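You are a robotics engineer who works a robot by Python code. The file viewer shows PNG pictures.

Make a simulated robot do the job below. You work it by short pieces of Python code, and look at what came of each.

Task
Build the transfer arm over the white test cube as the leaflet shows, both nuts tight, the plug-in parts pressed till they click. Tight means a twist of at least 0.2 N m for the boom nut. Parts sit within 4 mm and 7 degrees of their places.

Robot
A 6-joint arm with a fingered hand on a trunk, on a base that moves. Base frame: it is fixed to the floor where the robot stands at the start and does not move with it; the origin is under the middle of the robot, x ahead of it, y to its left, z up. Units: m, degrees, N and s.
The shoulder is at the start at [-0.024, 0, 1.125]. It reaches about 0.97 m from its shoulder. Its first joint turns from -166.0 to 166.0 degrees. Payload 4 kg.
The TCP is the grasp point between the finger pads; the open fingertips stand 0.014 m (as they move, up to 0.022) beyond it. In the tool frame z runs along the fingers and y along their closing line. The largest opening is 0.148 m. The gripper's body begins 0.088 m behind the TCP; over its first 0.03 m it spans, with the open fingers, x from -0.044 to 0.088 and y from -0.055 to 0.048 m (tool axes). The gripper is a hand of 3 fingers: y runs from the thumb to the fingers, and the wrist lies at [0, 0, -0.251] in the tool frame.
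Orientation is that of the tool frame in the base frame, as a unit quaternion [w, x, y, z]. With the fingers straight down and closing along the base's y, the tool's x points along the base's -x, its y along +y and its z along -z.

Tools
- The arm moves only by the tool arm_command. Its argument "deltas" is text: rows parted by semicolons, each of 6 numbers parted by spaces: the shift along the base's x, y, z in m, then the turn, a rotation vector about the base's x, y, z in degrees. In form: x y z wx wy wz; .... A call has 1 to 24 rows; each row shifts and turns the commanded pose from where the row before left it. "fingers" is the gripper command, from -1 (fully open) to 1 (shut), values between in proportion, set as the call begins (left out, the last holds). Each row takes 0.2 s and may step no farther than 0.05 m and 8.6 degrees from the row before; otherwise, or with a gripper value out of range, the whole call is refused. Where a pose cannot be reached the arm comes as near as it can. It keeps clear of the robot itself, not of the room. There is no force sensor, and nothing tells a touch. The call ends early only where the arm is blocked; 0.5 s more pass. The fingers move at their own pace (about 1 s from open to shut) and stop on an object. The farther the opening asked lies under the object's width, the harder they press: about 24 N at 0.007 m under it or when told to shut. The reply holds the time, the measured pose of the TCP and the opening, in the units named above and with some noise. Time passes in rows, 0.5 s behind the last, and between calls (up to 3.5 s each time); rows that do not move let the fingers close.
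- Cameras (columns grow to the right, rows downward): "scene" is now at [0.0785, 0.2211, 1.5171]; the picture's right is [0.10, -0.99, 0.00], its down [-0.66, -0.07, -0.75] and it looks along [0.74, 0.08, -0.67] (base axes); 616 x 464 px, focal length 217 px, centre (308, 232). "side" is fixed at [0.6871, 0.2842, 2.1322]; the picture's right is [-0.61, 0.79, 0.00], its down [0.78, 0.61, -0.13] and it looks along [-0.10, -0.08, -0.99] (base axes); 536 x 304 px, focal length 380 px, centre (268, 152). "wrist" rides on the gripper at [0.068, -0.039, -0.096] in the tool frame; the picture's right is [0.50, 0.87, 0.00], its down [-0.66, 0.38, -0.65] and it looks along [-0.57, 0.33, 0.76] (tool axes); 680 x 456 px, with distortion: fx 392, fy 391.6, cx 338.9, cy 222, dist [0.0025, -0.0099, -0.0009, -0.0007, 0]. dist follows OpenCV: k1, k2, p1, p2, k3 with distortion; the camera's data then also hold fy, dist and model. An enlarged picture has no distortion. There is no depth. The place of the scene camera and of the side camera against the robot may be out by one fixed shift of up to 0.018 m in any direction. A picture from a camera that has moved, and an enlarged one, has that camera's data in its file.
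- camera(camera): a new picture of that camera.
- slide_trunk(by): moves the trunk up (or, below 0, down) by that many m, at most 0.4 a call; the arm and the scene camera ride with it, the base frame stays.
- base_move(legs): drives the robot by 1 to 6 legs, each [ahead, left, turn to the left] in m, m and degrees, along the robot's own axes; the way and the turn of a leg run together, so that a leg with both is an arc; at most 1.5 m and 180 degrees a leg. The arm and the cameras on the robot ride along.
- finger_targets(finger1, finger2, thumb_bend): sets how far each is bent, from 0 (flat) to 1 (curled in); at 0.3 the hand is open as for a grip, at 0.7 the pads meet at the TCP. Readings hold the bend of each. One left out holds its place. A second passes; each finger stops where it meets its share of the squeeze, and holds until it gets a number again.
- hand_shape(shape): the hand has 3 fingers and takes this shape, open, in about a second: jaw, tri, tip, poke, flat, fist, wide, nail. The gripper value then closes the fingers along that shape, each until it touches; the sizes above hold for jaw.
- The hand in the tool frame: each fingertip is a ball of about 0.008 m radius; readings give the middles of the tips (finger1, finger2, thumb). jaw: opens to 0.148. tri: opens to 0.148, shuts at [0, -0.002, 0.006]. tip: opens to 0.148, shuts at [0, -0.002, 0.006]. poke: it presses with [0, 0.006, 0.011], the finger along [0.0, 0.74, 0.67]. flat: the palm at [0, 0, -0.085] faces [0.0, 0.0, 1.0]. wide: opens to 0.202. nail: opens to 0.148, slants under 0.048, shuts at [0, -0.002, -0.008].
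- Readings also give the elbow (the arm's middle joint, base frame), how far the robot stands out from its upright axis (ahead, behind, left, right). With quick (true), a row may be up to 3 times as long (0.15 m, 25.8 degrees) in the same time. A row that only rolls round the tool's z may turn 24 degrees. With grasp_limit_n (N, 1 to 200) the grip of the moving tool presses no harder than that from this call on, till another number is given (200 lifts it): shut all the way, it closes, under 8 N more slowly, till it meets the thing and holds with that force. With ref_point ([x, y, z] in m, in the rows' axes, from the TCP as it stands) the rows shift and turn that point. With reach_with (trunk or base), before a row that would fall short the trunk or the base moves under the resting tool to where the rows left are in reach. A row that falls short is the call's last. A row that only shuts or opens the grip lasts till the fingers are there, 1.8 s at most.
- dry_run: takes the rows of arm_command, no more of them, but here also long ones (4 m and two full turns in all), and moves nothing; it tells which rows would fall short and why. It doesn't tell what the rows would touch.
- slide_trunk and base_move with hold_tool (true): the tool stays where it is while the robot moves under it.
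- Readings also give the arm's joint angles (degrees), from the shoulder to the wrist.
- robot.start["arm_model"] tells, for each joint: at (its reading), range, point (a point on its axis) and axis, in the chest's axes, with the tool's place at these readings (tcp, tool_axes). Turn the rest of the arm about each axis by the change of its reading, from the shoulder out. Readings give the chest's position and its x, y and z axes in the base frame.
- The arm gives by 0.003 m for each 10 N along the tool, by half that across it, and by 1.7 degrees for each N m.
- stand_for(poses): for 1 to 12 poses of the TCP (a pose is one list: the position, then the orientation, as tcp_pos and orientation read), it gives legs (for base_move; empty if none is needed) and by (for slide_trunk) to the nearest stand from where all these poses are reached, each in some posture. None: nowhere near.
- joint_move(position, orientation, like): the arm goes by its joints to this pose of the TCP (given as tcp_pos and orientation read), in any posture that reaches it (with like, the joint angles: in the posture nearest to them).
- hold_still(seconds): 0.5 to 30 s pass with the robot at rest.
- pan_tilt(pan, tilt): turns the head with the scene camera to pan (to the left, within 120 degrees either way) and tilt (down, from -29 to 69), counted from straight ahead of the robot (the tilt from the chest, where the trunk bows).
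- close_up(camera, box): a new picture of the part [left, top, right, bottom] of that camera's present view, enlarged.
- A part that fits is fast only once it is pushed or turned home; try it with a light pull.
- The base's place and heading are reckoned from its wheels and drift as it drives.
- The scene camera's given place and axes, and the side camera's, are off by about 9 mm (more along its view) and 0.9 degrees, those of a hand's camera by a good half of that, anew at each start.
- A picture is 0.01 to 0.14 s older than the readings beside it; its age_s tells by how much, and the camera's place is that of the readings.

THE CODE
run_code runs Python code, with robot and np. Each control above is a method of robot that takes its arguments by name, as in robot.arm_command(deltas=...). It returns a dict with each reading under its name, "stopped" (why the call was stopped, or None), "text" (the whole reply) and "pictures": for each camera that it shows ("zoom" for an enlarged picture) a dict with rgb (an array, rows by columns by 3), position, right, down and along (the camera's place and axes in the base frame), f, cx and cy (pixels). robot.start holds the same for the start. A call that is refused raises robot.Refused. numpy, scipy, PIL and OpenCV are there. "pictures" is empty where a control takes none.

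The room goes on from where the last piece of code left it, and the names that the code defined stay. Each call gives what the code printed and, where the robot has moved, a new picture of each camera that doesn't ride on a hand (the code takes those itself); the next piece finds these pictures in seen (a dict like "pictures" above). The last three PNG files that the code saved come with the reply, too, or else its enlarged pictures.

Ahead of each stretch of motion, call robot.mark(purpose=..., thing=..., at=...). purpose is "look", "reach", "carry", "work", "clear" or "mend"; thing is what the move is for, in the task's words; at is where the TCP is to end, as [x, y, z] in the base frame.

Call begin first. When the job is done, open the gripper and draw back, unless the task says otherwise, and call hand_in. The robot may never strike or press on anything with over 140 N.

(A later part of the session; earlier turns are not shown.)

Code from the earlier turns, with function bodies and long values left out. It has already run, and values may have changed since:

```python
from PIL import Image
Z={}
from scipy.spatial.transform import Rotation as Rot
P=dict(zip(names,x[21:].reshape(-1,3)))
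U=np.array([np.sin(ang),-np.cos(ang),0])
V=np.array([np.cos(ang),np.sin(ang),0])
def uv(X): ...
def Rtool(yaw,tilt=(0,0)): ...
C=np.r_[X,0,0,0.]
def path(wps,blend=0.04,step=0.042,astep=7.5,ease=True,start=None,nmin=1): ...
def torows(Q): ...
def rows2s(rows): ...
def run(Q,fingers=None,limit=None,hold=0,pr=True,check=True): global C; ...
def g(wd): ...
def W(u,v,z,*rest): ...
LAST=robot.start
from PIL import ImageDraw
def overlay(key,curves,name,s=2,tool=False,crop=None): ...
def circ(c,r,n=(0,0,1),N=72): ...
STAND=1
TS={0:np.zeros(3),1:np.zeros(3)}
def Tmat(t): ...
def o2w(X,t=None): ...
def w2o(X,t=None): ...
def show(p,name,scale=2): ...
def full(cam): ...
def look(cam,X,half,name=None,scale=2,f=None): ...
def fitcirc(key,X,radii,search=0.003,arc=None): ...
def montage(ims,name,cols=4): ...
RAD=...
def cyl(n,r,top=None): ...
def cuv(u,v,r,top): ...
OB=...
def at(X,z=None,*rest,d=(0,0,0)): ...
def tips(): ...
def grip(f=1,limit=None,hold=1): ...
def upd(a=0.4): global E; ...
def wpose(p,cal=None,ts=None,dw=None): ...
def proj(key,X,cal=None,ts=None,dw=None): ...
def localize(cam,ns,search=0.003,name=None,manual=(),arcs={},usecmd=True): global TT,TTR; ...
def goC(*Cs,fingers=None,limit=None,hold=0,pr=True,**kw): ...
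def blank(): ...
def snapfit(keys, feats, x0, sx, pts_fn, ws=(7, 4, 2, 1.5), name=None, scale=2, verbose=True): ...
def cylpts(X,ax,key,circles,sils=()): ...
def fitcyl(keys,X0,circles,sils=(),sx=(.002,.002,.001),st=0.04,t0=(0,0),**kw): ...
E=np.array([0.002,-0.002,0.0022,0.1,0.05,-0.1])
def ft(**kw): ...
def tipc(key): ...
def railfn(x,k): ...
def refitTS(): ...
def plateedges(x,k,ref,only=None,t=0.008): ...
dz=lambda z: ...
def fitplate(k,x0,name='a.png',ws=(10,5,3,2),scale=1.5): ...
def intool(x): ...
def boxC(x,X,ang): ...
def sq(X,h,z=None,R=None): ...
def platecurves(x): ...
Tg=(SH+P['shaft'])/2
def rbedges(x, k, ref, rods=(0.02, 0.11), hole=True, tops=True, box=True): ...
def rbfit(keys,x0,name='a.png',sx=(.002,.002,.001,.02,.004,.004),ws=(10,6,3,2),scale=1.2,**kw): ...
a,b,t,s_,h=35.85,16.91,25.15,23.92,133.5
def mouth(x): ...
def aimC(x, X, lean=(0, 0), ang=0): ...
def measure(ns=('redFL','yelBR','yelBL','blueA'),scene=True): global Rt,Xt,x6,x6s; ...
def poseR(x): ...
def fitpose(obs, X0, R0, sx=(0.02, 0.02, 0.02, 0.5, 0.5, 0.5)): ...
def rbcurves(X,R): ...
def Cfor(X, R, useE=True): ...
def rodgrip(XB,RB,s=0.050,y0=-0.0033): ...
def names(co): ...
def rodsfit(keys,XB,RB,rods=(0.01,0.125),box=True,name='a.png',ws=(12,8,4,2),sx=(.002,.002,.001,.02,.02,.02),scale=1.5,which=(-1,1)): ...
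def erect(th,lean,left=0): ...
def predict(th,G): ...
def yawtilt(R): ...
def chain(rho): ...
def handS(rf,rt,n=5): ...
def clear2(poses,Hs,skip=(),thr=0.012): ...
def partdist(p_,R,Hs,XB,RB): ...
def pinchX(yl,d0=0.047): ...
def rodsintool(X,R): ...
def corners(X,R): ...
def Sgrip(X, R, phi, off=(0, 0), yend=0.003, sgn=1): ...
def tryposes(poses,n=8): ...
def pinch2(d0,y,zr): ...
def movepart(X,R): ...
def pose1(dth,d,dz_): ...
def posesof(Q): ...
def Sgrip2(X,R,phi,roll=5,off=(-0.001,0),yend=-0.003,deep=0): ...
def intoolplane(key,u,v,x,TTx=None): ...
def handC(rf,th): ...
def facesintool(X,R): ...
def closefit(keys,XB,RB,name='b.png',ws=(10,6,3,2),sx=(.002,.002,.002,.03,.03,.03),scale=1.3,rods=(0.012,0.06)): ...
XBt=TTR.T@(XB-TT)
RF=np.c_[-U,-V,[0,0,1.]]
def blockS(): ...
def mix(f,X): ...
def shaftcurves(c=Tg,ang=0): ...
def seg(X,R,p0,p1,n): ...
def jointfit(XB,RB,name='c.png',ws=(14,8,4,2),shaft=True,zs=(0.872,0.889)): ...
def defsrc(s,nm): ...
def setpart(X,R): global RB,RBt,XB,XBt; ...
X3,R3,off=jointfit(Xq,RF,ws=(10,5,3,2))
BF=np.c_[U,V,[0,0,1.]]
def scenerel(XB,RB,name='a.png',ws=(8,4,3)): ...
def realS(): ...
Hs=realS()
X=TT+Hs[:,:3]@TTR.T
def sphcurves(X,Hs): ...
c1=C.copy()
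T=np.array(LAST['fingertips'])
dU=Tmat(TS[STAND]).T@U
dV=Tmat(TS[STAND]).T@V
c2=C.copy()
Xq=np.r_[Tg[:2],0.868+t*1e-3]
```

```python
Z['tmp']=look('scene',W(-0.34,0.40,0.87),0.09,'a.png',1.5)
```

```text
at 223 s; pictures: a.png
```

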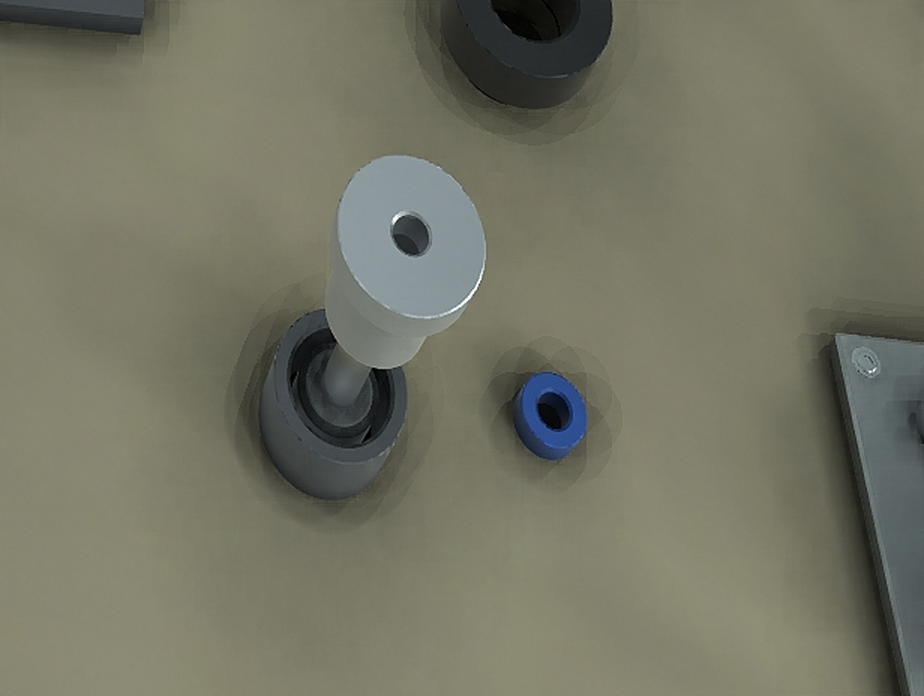

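```python
RL=np.r_[(Tg-U*s_*1e-3)[:2],0.868+(t+h)*1e-3]; RR=np.r_[(Tg+U*s_*1e-3)[:2],RL[2]]; P['rodL']=RL; P['rodR']=RR; RAD['rodL']=RAD['rodR']=[0.003]
OB['rodL']=cyl('rodL',0.004); OB['rodR']=cyl('rodR',0.004)
OB['rblock']=sum([cuv(uv(Tg)[0]+du,uv(Tg)[1]+dv,0.0095,0.8932) for du in np.linspace(-0.028,0.028,6) for dv in (-0.009,0.009)],[])
OB['stem']=cyl('stem',0.0175); OB['cup']=cyl('stem',0.019,0.84)
def lean(deg,az):  # wrist leans by deg toward bench azimuth az
    d=Tmat(TS[STAND]).T@(np.cos(np.radians(az))*V-np.sin(np.radians(az))*U); return np.array([-d[1],d[0]])*deg
def Cw(X,yaw,tl=(0,0)): return np.r_[w2o(np.array(X[:3],float))-E[:3],yaw-E[3],np.array(tl)-E[4:]]
def poses(Q):
    Tm=Tmat(TS[STAND]); Qd=np.vstack([a_+(b_-a_)*w for a_,b_ in zip(Q[:-1],Q[1:]) for w in (0,.25,.5,.75)]+[Q[-1]])+E
    return [(o2w(q[:3]),Tm@Rtool(q[3],q[4:])) for q in Qd]
def HS(rf,rt=None):
    S=handS(rf,rf if rt is None else rt); S[-3,3]=0.048; S[-3,2]=-0.125
    ring=[[0.038*np.cos(q),0.038*np.sin(q),-0.099,0.011] for q in np.arange(12)*np.pi/6]
    return np.vstack([S,ring])
def chk(Q,Hs,skip=(),thr=0.015):
    ps=poses(Q); o=clear2(ps,Hs,skip,thr); X=np.array([p_+Hs[:,:3]@R.T for p_,R in ps])
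    for n,d in (('wall',((X@U)+0.625-Hs[:,3]).min()),('back',(0.92-(X@V)-Hs[:,3]).min())):
        if d<thr: o[n]=round(d*1e3,1)
    print(len(Q)-1,'rows; near',o); return o
c1=C.copy(); c1[:3]+=dV*0.05+[0,0,0.03]+dU*0.003
Q1=path([c1],step=0.025); chk(Q1,HS(0.015,0.099))
tl=lean(4,270); A=P['blueA']
wp=[Cw(W(-0.16,0.465,0.945),-162,(C[4:]*0.72)),Cw(W(-0.255,0.445,0.93),-180,C[4:]*0.25+tl),Cw(at(A+U*0.008,0.875),-189,tl*1.3),Cw(at(A+U*0.001,0.838),-189,tl)]
Q2=path(wp,start=c1); chk(Q2[:4],HS(0.015,0.099)); chk(Q2,HS(0.022,0.022)); chk(np.array([wp[-1],Cw(at(A,0.8178),-189,tl)]),HS(0.022))
print(robot.dry_run(deltas=rows2s(torows(np.vstack([Q1,Q2[1:]]))))['text']); blank()
```

```text
4 rows; near {'yelBR': 0.0, 'plateA': 14.2, 'rodL': 12.4, 'rodR': 12.3, 'rblock': 0.3}
3 rows; near {}
12 rows; near {'stem': 4.6, 'blueA': 14.2, 'cup': 11.9}
1 rows; near {'stem': 3.6, 'blueA': 4.5, 'cup': 8.4, 'table': 0.4}
every row is in reach
fingertips at the last pose, as now bent (base frame): [[0.284, 0.42, 0.83], [0.259, 0.425, 0.831], [0.288, 0.527, 0.845]]
at 223 s; pictures: scene, side, n.png
```

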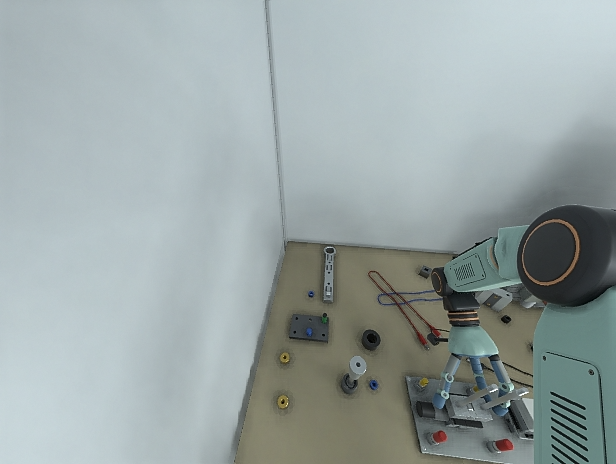

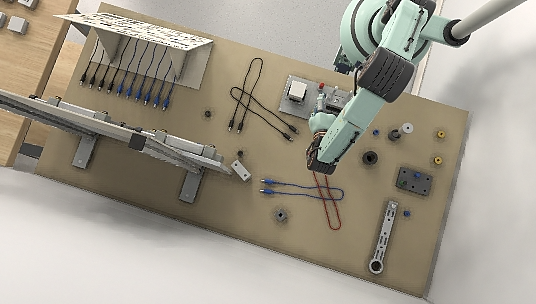

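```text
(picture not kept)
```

```python
Z['tmp']=look('scene',TT-TTR[:,2]*0.12,0.1); Z['tmp2']=look('side',TT-TTR[:,2]*0.12,0.1)
cv=[(circ(TT-TTR[:,2]*z,0.048,TTR[:,2]),c) for z,c in ((0.088,'red'),(0.11,'yellow'),(0.136,'cyan'))]
overlay('tmp',cv,'a.png',2); overlay('tmp2',cv,'b.png',2)
```

```text
at 223 s; pictures: a.png, b.png
```

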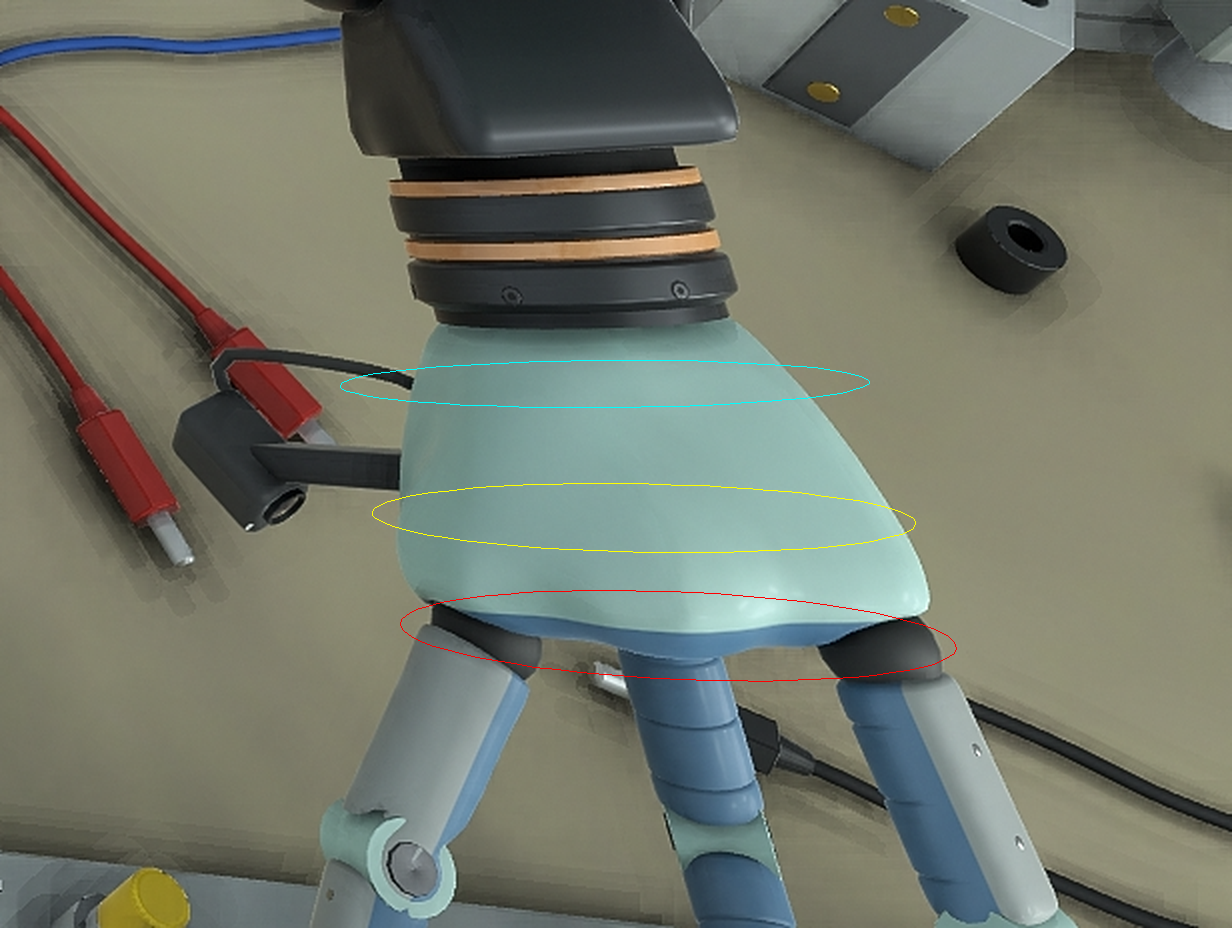

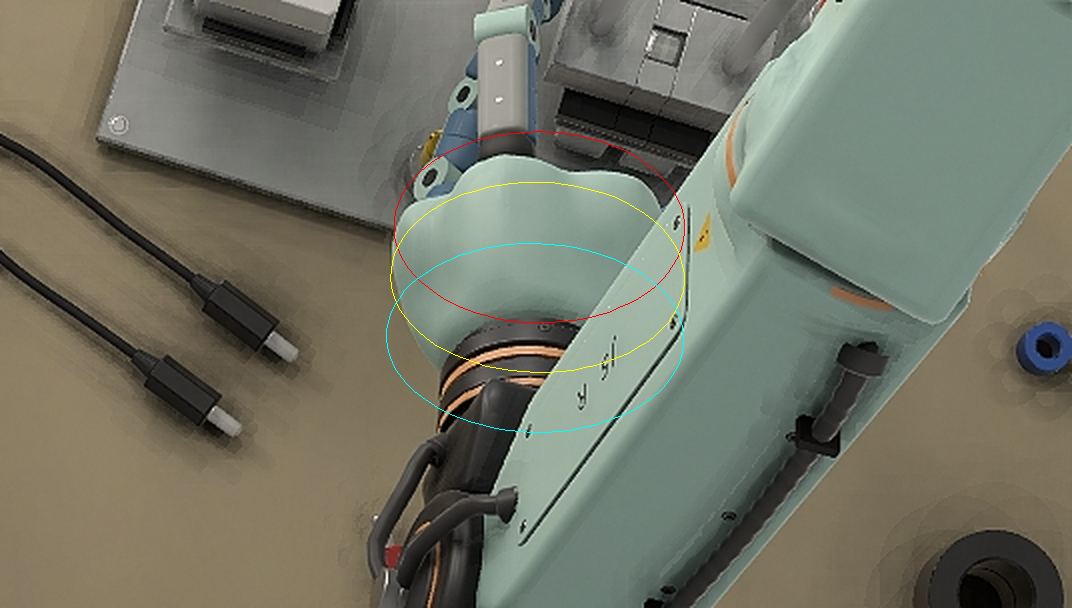

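```python
def HS(rf,rt=None):
    S=handS(rf,rf if rt is None else rt)[:-3]
    ring=[[r*np.cos(q),r*np.sin(q),z,0.01] for q in np.arange(18)*np.pi/9 for r,z in ((0.038,-0.098),(0.033,-0.113),(0.024,-0.133))]
    return np.vstack([S,ring,[[0,0,-0.165,0.034],[0,0,-0.2,0.048],[0,0,-0.25,0.065]]])
tl=lean(3,270)
wp=[Cw(W(-0.16,0.465,0.945),-162,(C[4:]*0.72)),Cw(W(-0.255,0.445,0.93),-180,C[4:]*0.25+tl),Cw(at(A+U*0.011,0.878),-189,tl*1.3),Cw(at(A+U*0.003,0.836),-189,tl)]
Q2=path(wp,start=c1); o=chk(Q2,HS(0.022)); chk(np.array([wp[-1],Cw(at(A,0.8175),-189,tl)]),HS(0.022))
assert o['stem']>4.5
robot.mark(purpose='clear',thing='rod block',at=[float(x) for x in c1[:3]])
run(Q1)
robot.mark(purpose='reach',thing='blue spacer',at=[float(x) for x in Cw(at(A,0.8175),-189,tl)[:3]])
run(Q2,fingers=g(0.028),limit=8); tips(); print(LAST['joint angles'],LAST['shape'])
L,ims=localize('wrist',['blueA'],name='l.png'); upd()
show(full('wrist'),'a.png',1.5); Z['tmp']=look('scene',W(-0.33,0.40,0.89),0.09,'b.png',1.5)
```

```text
12 rows; near {'stem': 5.8, 'blueA': 12.3, 'cup': 12.4}
1 rows; near {'stem': 2.8, 'blueA': 4.5, 'cup': 7.9, 'table': 0.5}
t=224.2 tcp [0.365  0.2335 0.9215] err mm [ 3.6  -4.23  1.45] yaw -153.93 (-154.24) tilt [-31.22  52.87] w 0.0838 stop None
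t=227.1 tcp [0.2713 0.4289 0.8363] err mm [ 0.93 -1.11  1.46] yaw -189.25 (-189.22) tilt [2.72 1.04] w 0.0284 stop None
tips r [22.3 21.9 22.1] z [5.8 5.6 5.4] centre [0.23 0.02] R-8 14.12 bend [0.63, 0.63, 0.62]
[-9.4, 12.4, 0.0, 141.3, 4.4, 16.2, 124.5] jaw
  blueA [-0.76 -0.5 ] r [4.34 9.  ]
 resid [-1.2 -0.   0.   0.  -0.5 -0.1 -0.4 -0. ]
 true tcp uvz [-0.3029  0.4034  0.836 ] yaw 171.01 tilt [2.75 1.06] true-cmd [ 1.47 -1.8   1.08]
E [ 1.97 -2.78  1.07] [0.12 0.04 0.17] last [ 1.26 -2.06  0.99]
at 227 s; pictures: scene, side, l.png, a.png, b.png
```

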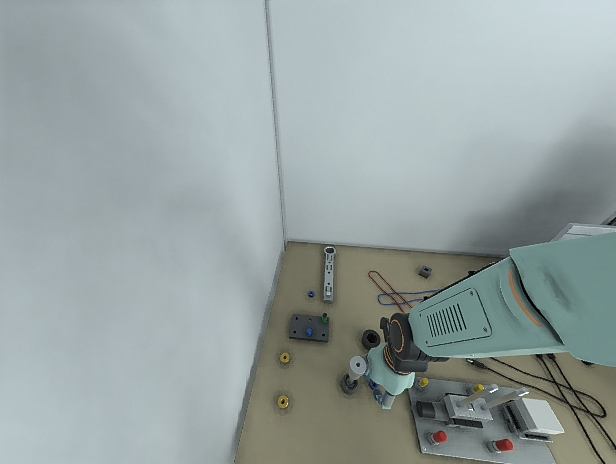

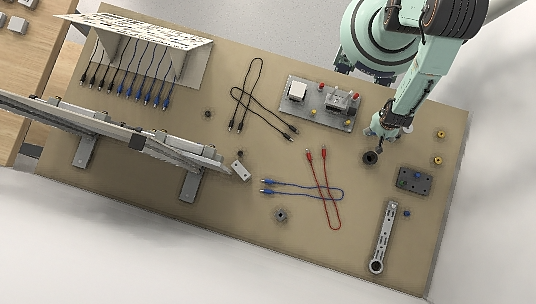

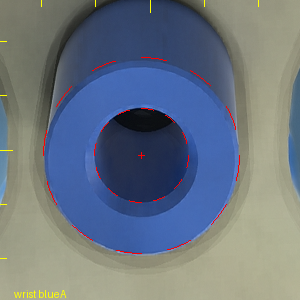

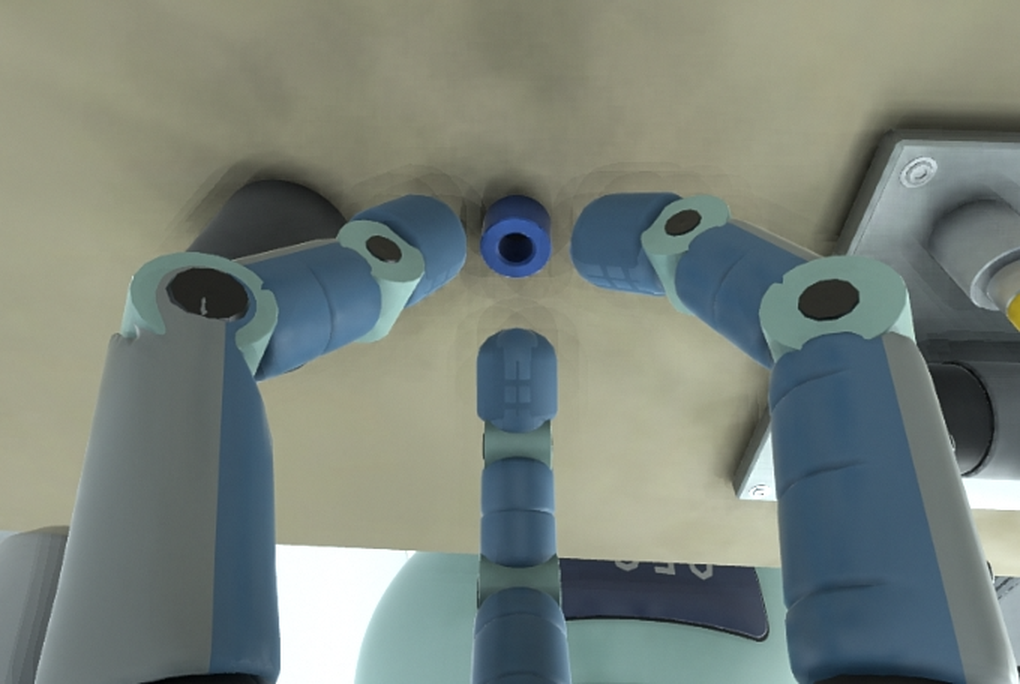

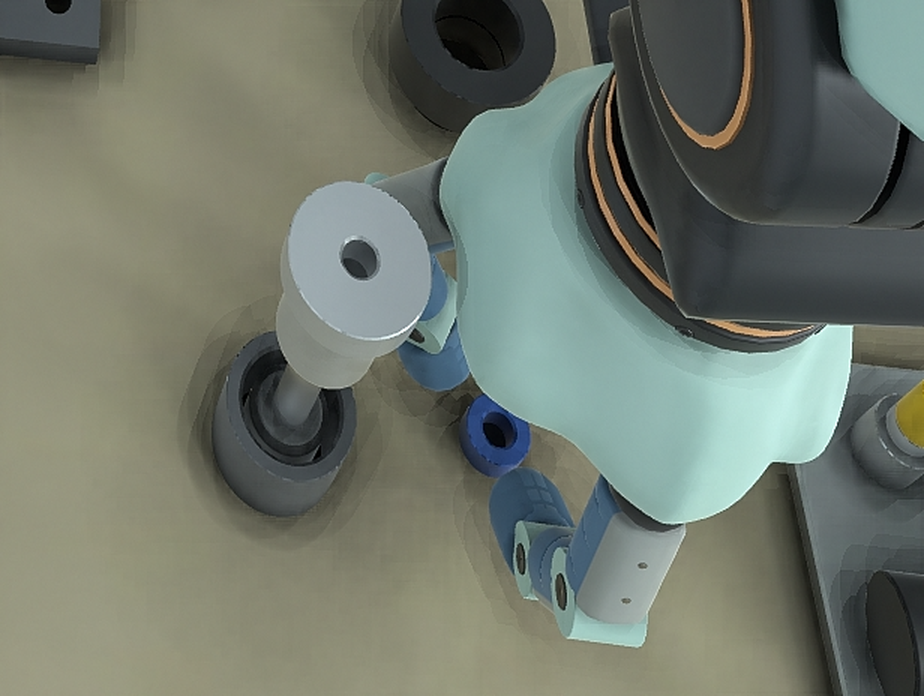

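```python
def toC2(X,yaw,tl): 
    return Cfor(np.array(X[:3]),Tmat(TS[STAND])@Rtool(yaw,tl))
c1=toC2(at(A+U*0.0003,0.8172),-189,tl); print(c1-C)
goC(c1,step=0.009)
grip(1,8,2)
localize('wrist',[])
Z['ws']=look('wrist',at(A,0.81),0.022,'a.png',1.5)
show(full('wrist'),'b.png',1.5)
```

```text
[ 0.      0.0011 -0.0188  0.2758  0.0536  0.0006]
t=228.2 tcp [0.2719 0.4283 0.8165] err mm [ 1.43 -2.76  0.42] yaw -188.67 (-188.94) tilt [2.64 1.2 ] w 0.0284 stop None
t=229.5 tcp [0.272  0.4283 0.8167] err mm [ 1.56 -2.78  0.59] yaw -188.65 (-188.94) tilt [2.64 1.18] w 0.0129 stop None
tips r [14.7 14.4 14.2] z [5.5 5.9 5.7] centre [0.17 0.21] R-8 6.43 bend [0.67, 0.67, 0.66]
 resid [0. 0. 0. 0. 0. 0.]
 true tcp uvz [-0.3027  0.4039  0.8167] yaw 171.63 tilt [2.64 1.2 ] true-cmd [ 1.97 -2.98  0.59]
at 229 s; pictures: scene, side, a.png, b.png
```

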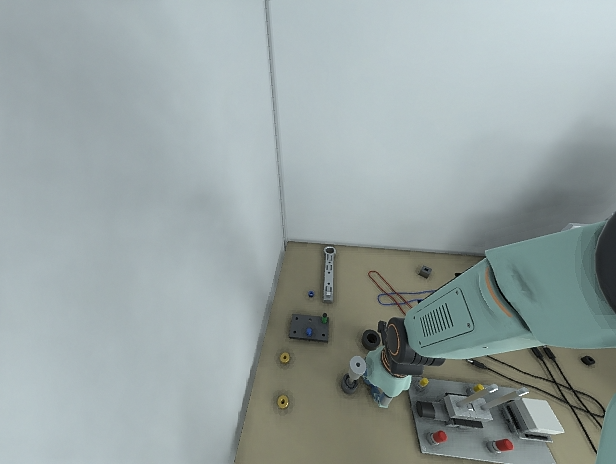

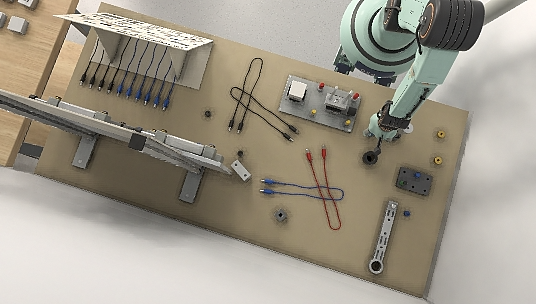

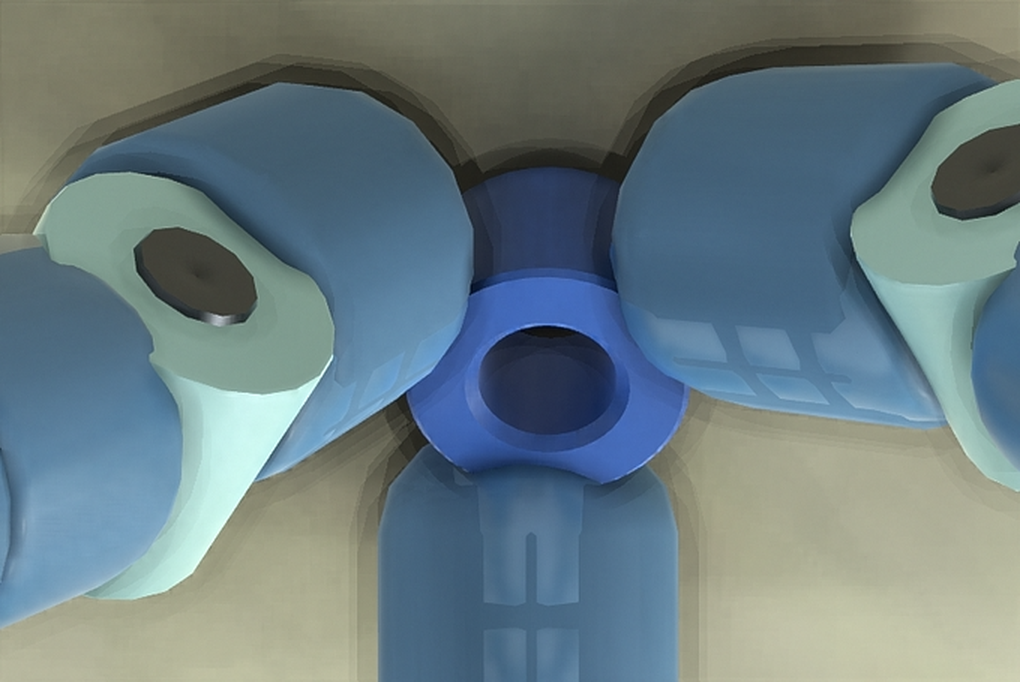

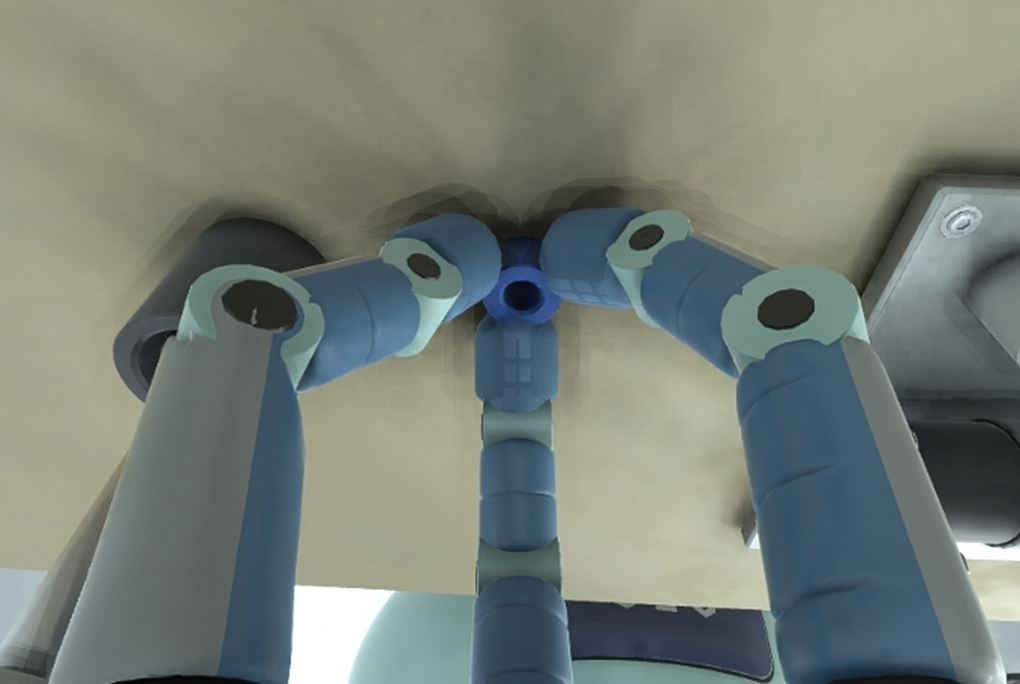

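```python
def spcirc(ro,H,ri=0.0043,ch=0.0009):
    return [(0,ri+ch,0,355),(-0.0003,ro,100,135),(-0.0003,ro,225,260),(0,ro-0.0004,-22,22),(-H,ro,-25,25)]
Z['ws']['_m']=np.zeros(Z['ws']['rgb'].shape[:2],np.uint8)
Xs,axs=fitcyl(['ws'],at(A,0.8143)+0*U,spcirc(0.009,0.0118),sx=(.002,.002,.0003),st=0.01,name='a.png',ws=(12,6,3))
def Rz_of(ax): 
    x=U-ax*(U@ax); x/=np.linalg.norm(x); return np.c_[x,np.cross(ax,x),ax]
setpart(Xs,Rz_of(axs))
def RZ(d): return Rot.from_euler('z',d,degrees=True).as_matrix()
cF=movepart(RL+[0,0,0.0118+0.007],RZ(8)@BF); print(cF)
Q0=np.array([C+np.r_[dU*0.001*i+[0,0,0.008*i],0,0,0] for i in range(3)])
wp=[np.r_[C[:3]+dU*0.012+[0,0,0.05],C[3:]],np.r_[C[:3]+dU*0.05+[0,0,0.17],C[3:]],cF+np.r_[-dU*0.03+[0,0,0.03],0,0,0],cF]
Q=np.vstack([Q0,path(wp,start=Q0[-1],blend=0.05)[1:]])
Hsp=np.vstack([HS(0.0145),[[0,0,0.008,0.009]]]); o=chk(Q,Hsp,skip=('blueA',))
chk(np.array([cF,cF-[0,0,0.085,0,0,0]]),HS(0.0145),thr=0.03)
print(robot.dry_run(deltas=rows2s(torows(Q)))['text'])
```

```text
snap n [52] median px 1.29
 pose uvz [-0.3036  0.4048  0.8165] lean [-0.09  0.75] sd [0.51 0.17 0.7 ] [0.57 0.79] in tool [ 0.35 -1.26  0.23]
[   0.2827    0.2781    1.045  -180.9258    3.0738    0.6348]
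11 rows; near {'stem': 4.2, 'rodL': 2.5, 'cup': 9.3, 'table': -2.3}
1 rows; near {'rodL': 2.2, 'rodR': 13.3}
every row is in reach
fingertips at the last pose, as now bent (base frame): [[0.298, 0.268, 1.039], [0.273, 0.269, 1.039], [0.285, 0.29, 1.04]]
at 229 s; pictures: scene, side, a.png
```

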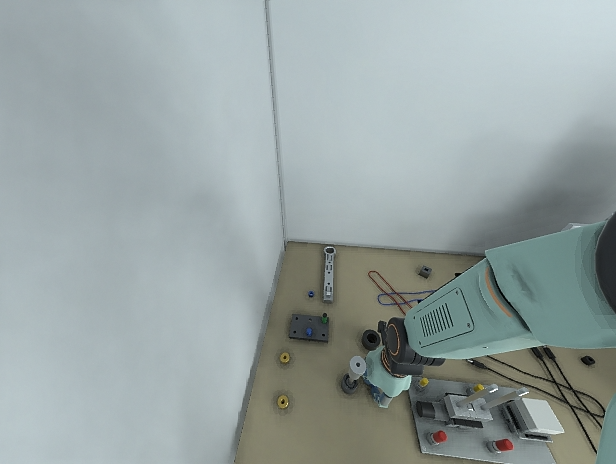

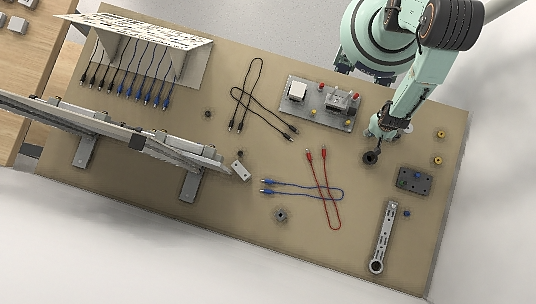

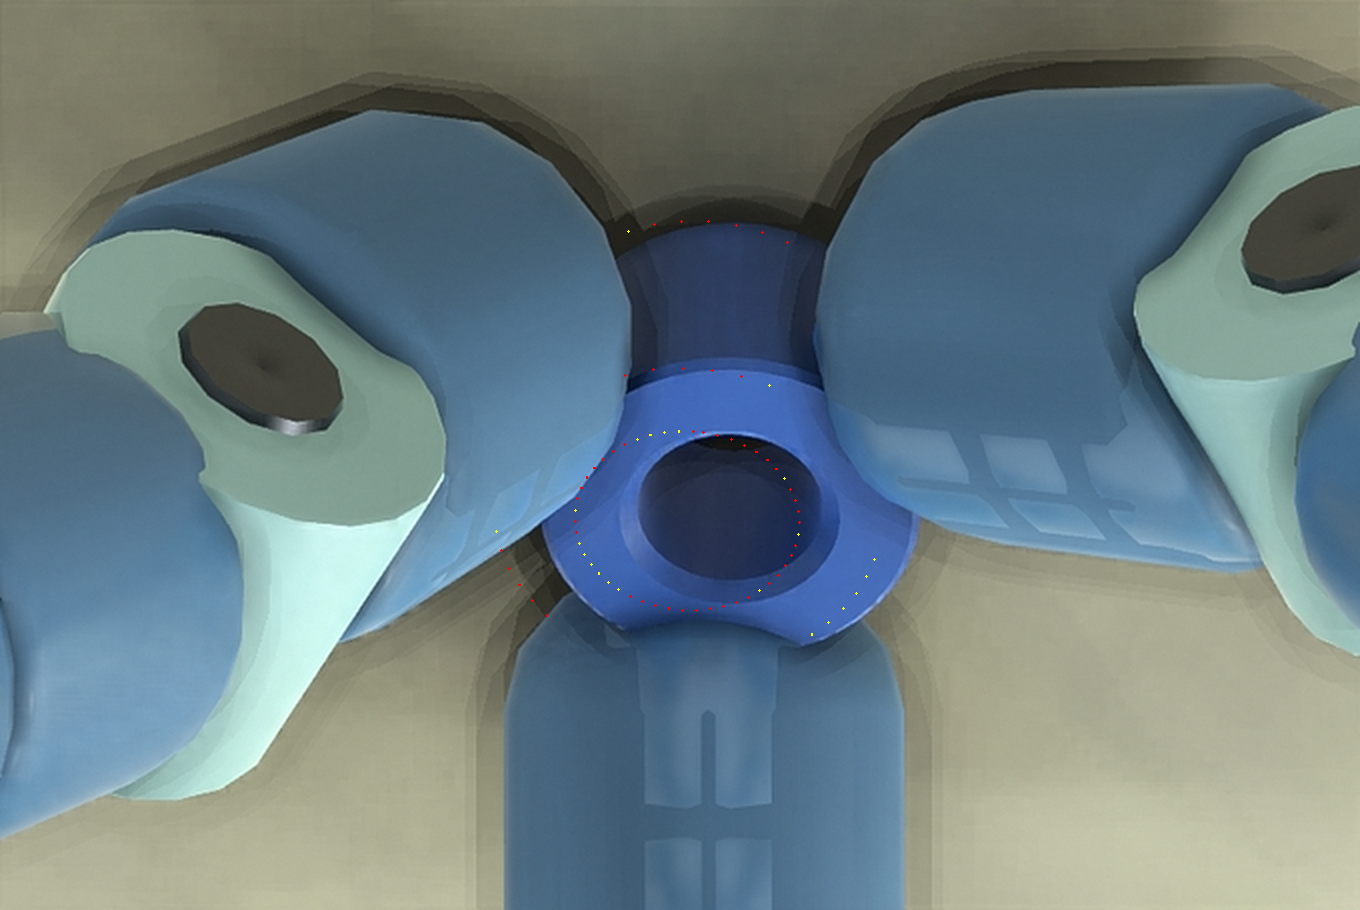

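```python
def fitsp(key,X0,ro,H,name='a.png',st=0.01,t0=(0,0),sz=0.0003,rc=0.0051,scale=1.5,search=0.003):
    Z[key]['_m']=np.zeros(Z[key]['rgb'].shape[:2],np.uint8)
    c,r=fitcirc(key,X0,[rc,ro-0.0001],search); print(' coarse',uv(c),np.round(np.array(r)*1e3,2))
    return fitcyl([key],c,spcirc(ro,H,rc,0),sx=(.002,.002,sz),st=st,t0=t0,name=name,ws=(6,3,2),scale=scale)
Xs,axs=fitsp('ws',at(TT,0.8143)+np.zeros(3),0.009,0.0118)
setpart(Xs,BF)
assert np.linalg.norm(XBt[:2])<0.002 and abs(XBt[2]-0.0024)<0.0015
cF=movepart(RL+[0,0,0.0118+0.007],RZ(8)@BF); print(cF)
wp=[np.r_[C[:3]+dU*0.012+[0,0,0.05],C[3:]],np.r_[C[:3]+dU*0.05+[0,0,0.17],C[3:]],cF+np.r_[-dU*0.03+[0,0,0.03],0,0,0],cF]
Q=np.vstack([Q0,path(wp,start=Q0[-1],blend=0.05)[1:]]); o=chk(Q,HS(0.0145),skip=('blueA',))
robot.mark(purpose='carry',thing='blue spacer',at=[float(cF[0]),float(cF[1]),float(cF[2]-0.085)])
run(Q); tips(); OB.pop('blueA'); localize('wrist',[])
Xq=TT+TTR@XBt
Z['ws']=look('wrist',Xq-[0,0,0.016],0.025); Z['gs']=look('scene',Xq-[0,0,0.016],0.03)
def ringc(X,ax,ro,H,ri=0.0051): return [circ(X,ro,ax),circ(X,ri,ax),circ(X-ax*H,ro,ax)]
def rodc(Rr): return [(circ(Rr,0.003,np.array([0,0,1.])),'cyan'),(circ(Rr-[0,0,0.001],0.004,np.array([0,0,1.])),'cyan'),(circ(Rr-[0,0,0.019],0.004,np.array([0,0,1.])),'cyan')]
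overlay('ws',ringc(Xq,BF[:,2],0.009,0.0118)+rodc(RL),'b.png',2); overlay('gs',ringc(Xq,BF[:,2],0.009,0.0118)+rodc(RL),'c.png',2)
```

```text
coarse [-0.3016  0.4032  0.8143] [5.06 8.74]
 snap n [75] median px 0.39
 pose uvz [-0.3017  0.4033  0.8143] lean [-0.02 -0.44] sd [0.18 0.08 0.25] [0.52 0.51] in tool [-0.01  1.24  2.41]
[   0.2831    0.2805    1.0473 -180.9442    2.6349    1.2508]
11 rows; near {'stem': 4.2, 'rodL': 10.8, 'cup': 9.3, 'table': 0.5}
t=232.2 tcp [0.2859 0.2782 1.0498] err mm [ 2.84 -2.33  2.53] yaw -181.01 (-180.94) tilt [2.61 1.3 ] w 0.0128 stop None
tips r [14.7 14.4 13.1] z [5.5 5.9 6.1] centre [0.16 0.96] R-8 6.06 bend [0.67, 0.67, 0.66]
 resid [-0.  0. -0.  0.  0.  0.]
 true tcp uvz [-0.1574  0.3636  1.0488] yaw 179.27 tilt [2.6  1.31] true-cmd [ 2.54 -2.6   1.46]
at 232 s; pictures: scene, side, a.png, b.png, c.png
```

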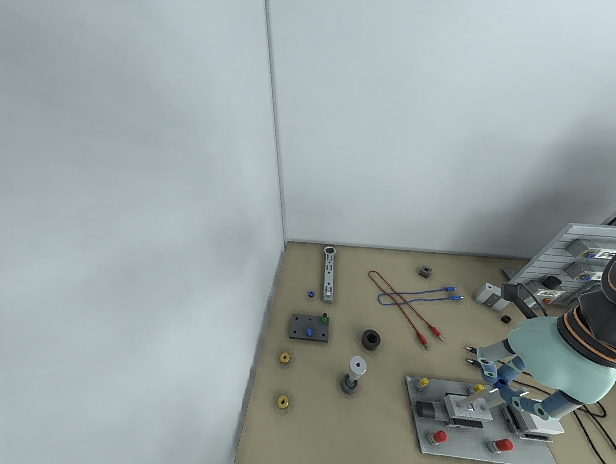

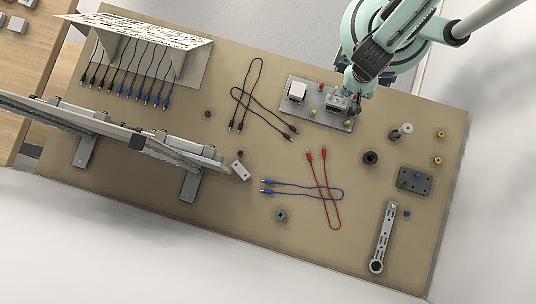

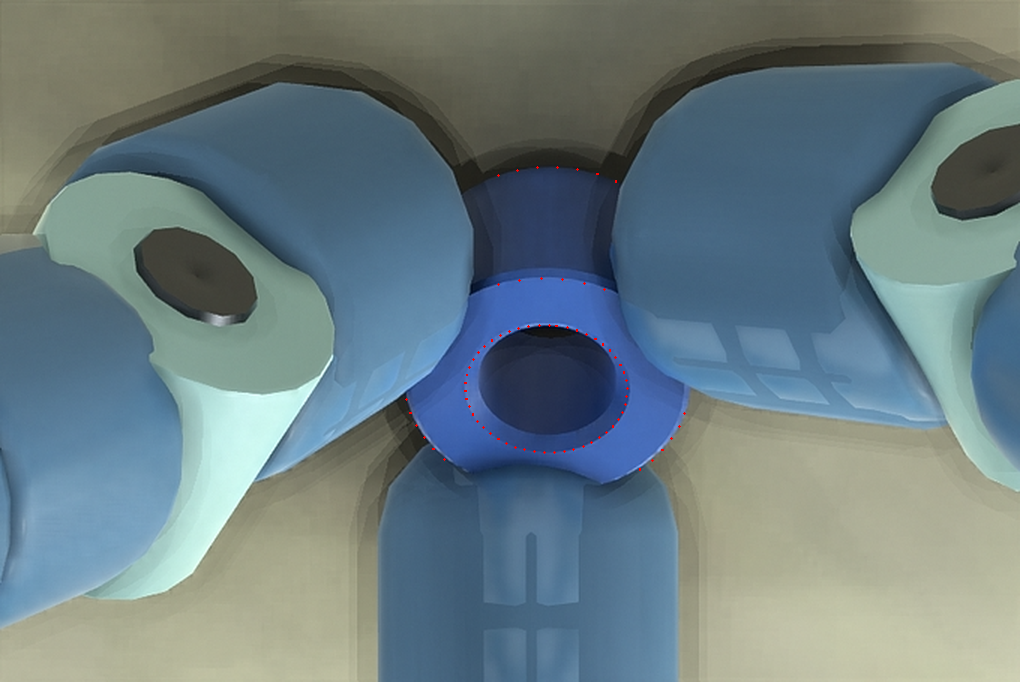

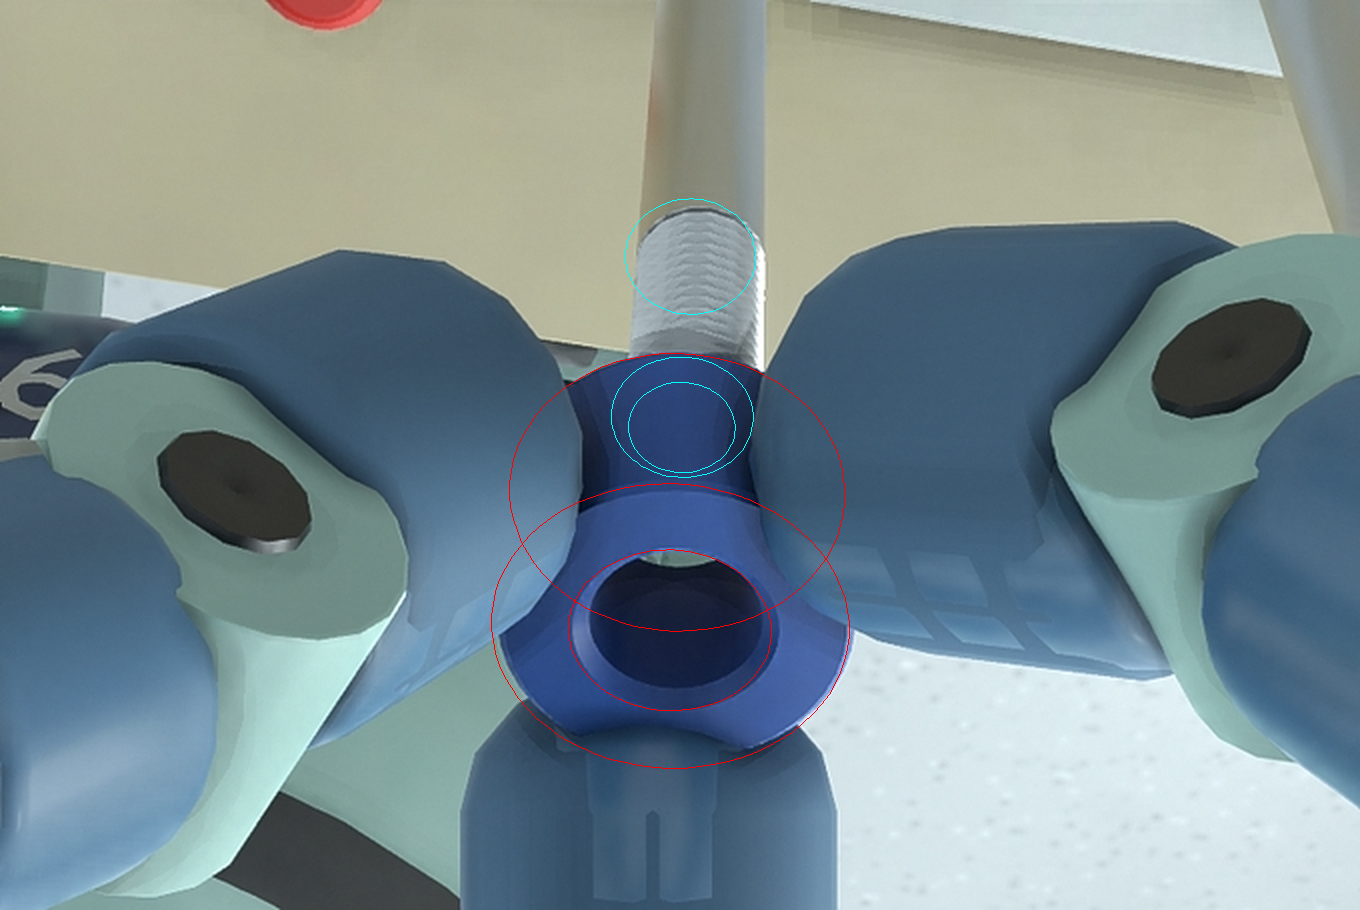

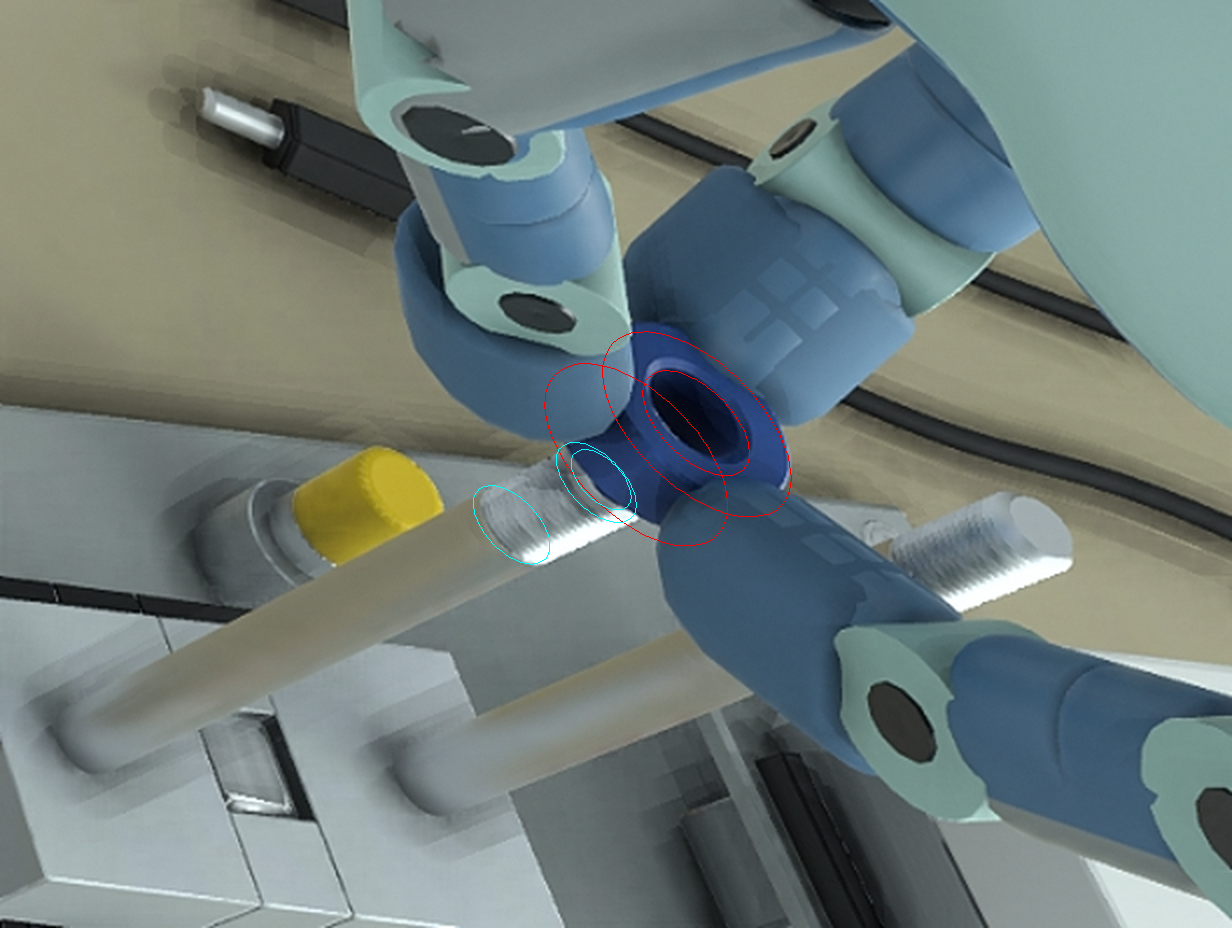

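```python
ZZ=np.array([0,0,1.])
def latrod(key,Rr,s0=-0.055,s1=-0.021,ws=(10,5,2.5)):
    d=Rr-wpose(Z[key])[0]; n=np.cross(ZZ,d); n/=np.linalg.norm(n)
    pf=lambda x,k: cylpts(Rr+n*x[0],ZZ,k,[],[(s0,s1,0.004+x[1]),(-0.018,-0.008,0.004+x[1])])
    if Z[key]['cam']=='scene': ws=tuple(w_*1.5 for w_ in ws)
    x,sd=snapfit([key],None,[0,0],[.002,.0001],pf,ws=ws,verbose=False); return n,x[0],pf(x,key)
def ringrod(Rr,Xq,ro,H,rc=0.0051,name='a.png',cams=('wrist','scene'),s0=-0.055,s1=-0.021,outer=True):
    A_=[];B_=[];ims=[]
    for cam in cams:
        k='ws' if cam=='wrist' else 'gs'; Z[k]=look(cam,(Xq+Rr)/2-[0,0,0.012],0.028); Z[k]['_m']=np.zeros(Z[k]['rgb'].shape[:2],np.uint8)
        n,xr_,Lr=latrod(k,Rr,s0,s1)
        c,r=fitcirc(k,Xq,[rc]+([ro-0.0002] if outer else []),0.003)
        pf=lambda x,kk: cylpts(c+x[0]*U+x[1]*V,ZZ,kk,[(0,rc,0,355)])
        x,sd=snapfit([k],None,[0,0],[.001,.001],pf,ws=(3,2),verbose=False); c2=c+x[0]*U+x[1]*V
        A_.append([n@U,n@V]); B_.append(n@(c2-Rr)-xr_); print(cam,'n',np.round(A_[-1],2),'rod lat %.2f'%(xr_*1e3),'ring uv',np.round(uv(c2-Rr)[:2]*1e3,2),'rel %.2f'%(B_[-1]*1e3),np.round(np.array(r)*1e3,2))
        im=Image.fromarray(Z[k]['rgb']); d=ImageDraw.Draw(im)
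        for q in np.vstack([proj(k,l) for l in Lr+pf(x,k)]): d.ellipse([q[0]-1.2,q[1]-1.2,q[0]+.7,q[1]+.7],fill='red')
        ims.append(im)
    montage(ims,name,2); s=np.linalg.lstsq(np.array(A_),np.array(B_),rcond=None)[0]; print('offset u,v mm',np.round(s*1e3,2)); return s
sft=ringrod(RL,Xq,0.009,0.0118)
```

```text
wrist n [0.99 0.12] rod lat 0.58 ring uv [0.05 0.69] rel -0.45 [5.06 8.64]
scene n [-0.4   0.92] rod lat -0.25 ring uv [0.89 2.07] rel 1.79 [5.1  8.56]
offset u,v mm [-0.65  1.66]
at 232 s; pictures: a.png
```

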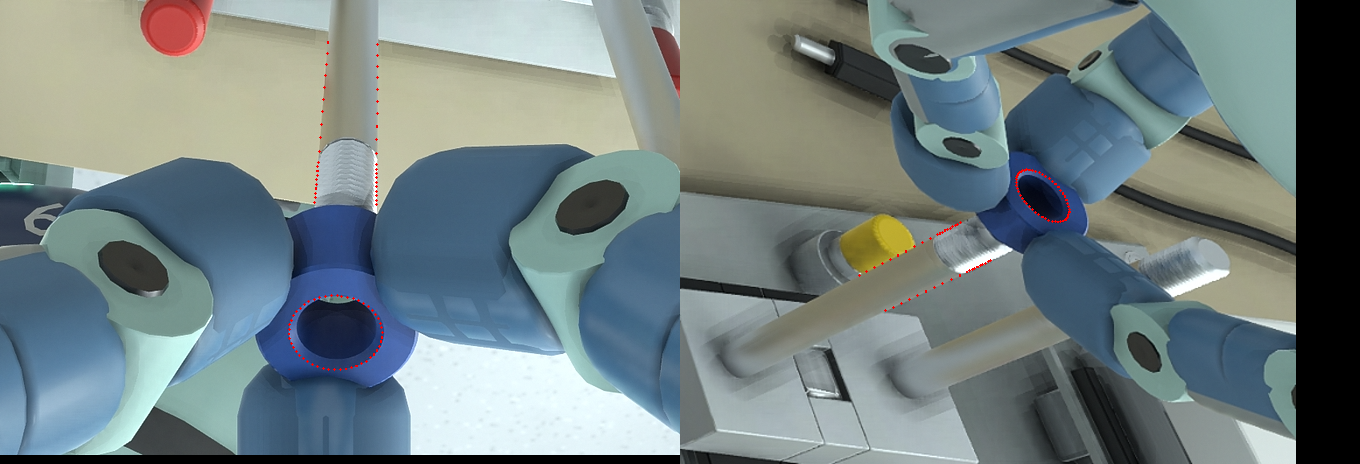

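```python
def thread(sft,gap,depth):
    c1=C.copy(); c1[:3]-=dU*sft[0]+dV*sft[1]; c1[2]-=gap-0.0025
    n=int(np.ceil((depth+0.0025)/0.004)); Q=[C,C+(c1-C)*[.8,.8,.5,0,0,0],c1]+[c1-[0,0,(depth+0.0025)*i/n,0,0,0] for i in range(1,n+1)]
    return np.array(Q)
run(thread(sft,0.008,0.013)); tips(); localize('wrist',[])
Xq=TT+TTR@XBt
Z['ws']=look('wrist',Xq-[0,0,0.005],0.025); Z['gs']=look('scene',Xq-[0,0,0.005],0.03)
montage([Image.fromarray(Z[k]['rgb']) for k in ('ws','gs')],'a.png',2)
```

```text
t=233.7 tcp [0.2832 0.2763 1.0286] err mm [ 1.38 -3.02  2.29] yaw -181.14 (-180.94) tilt [2.53 1.3 ] w 0.0128 stop None
tips r [14.7 14.4 13.1] z [5.5 5.9 6.1] centre [0.16 0.96] R-8 6.06 bend [0.67, 0.67, 0.66]
 resid [0. 0. 0. 0. 0. 0.]
 true tcp uvz [-0.1567  0.3611  1.0274] yaw 179.15 tilt [2.52 1.31] true-cmd [ 1.7  -2.92  1.05]
at 234 s; pictures: scene, side, a.png
```

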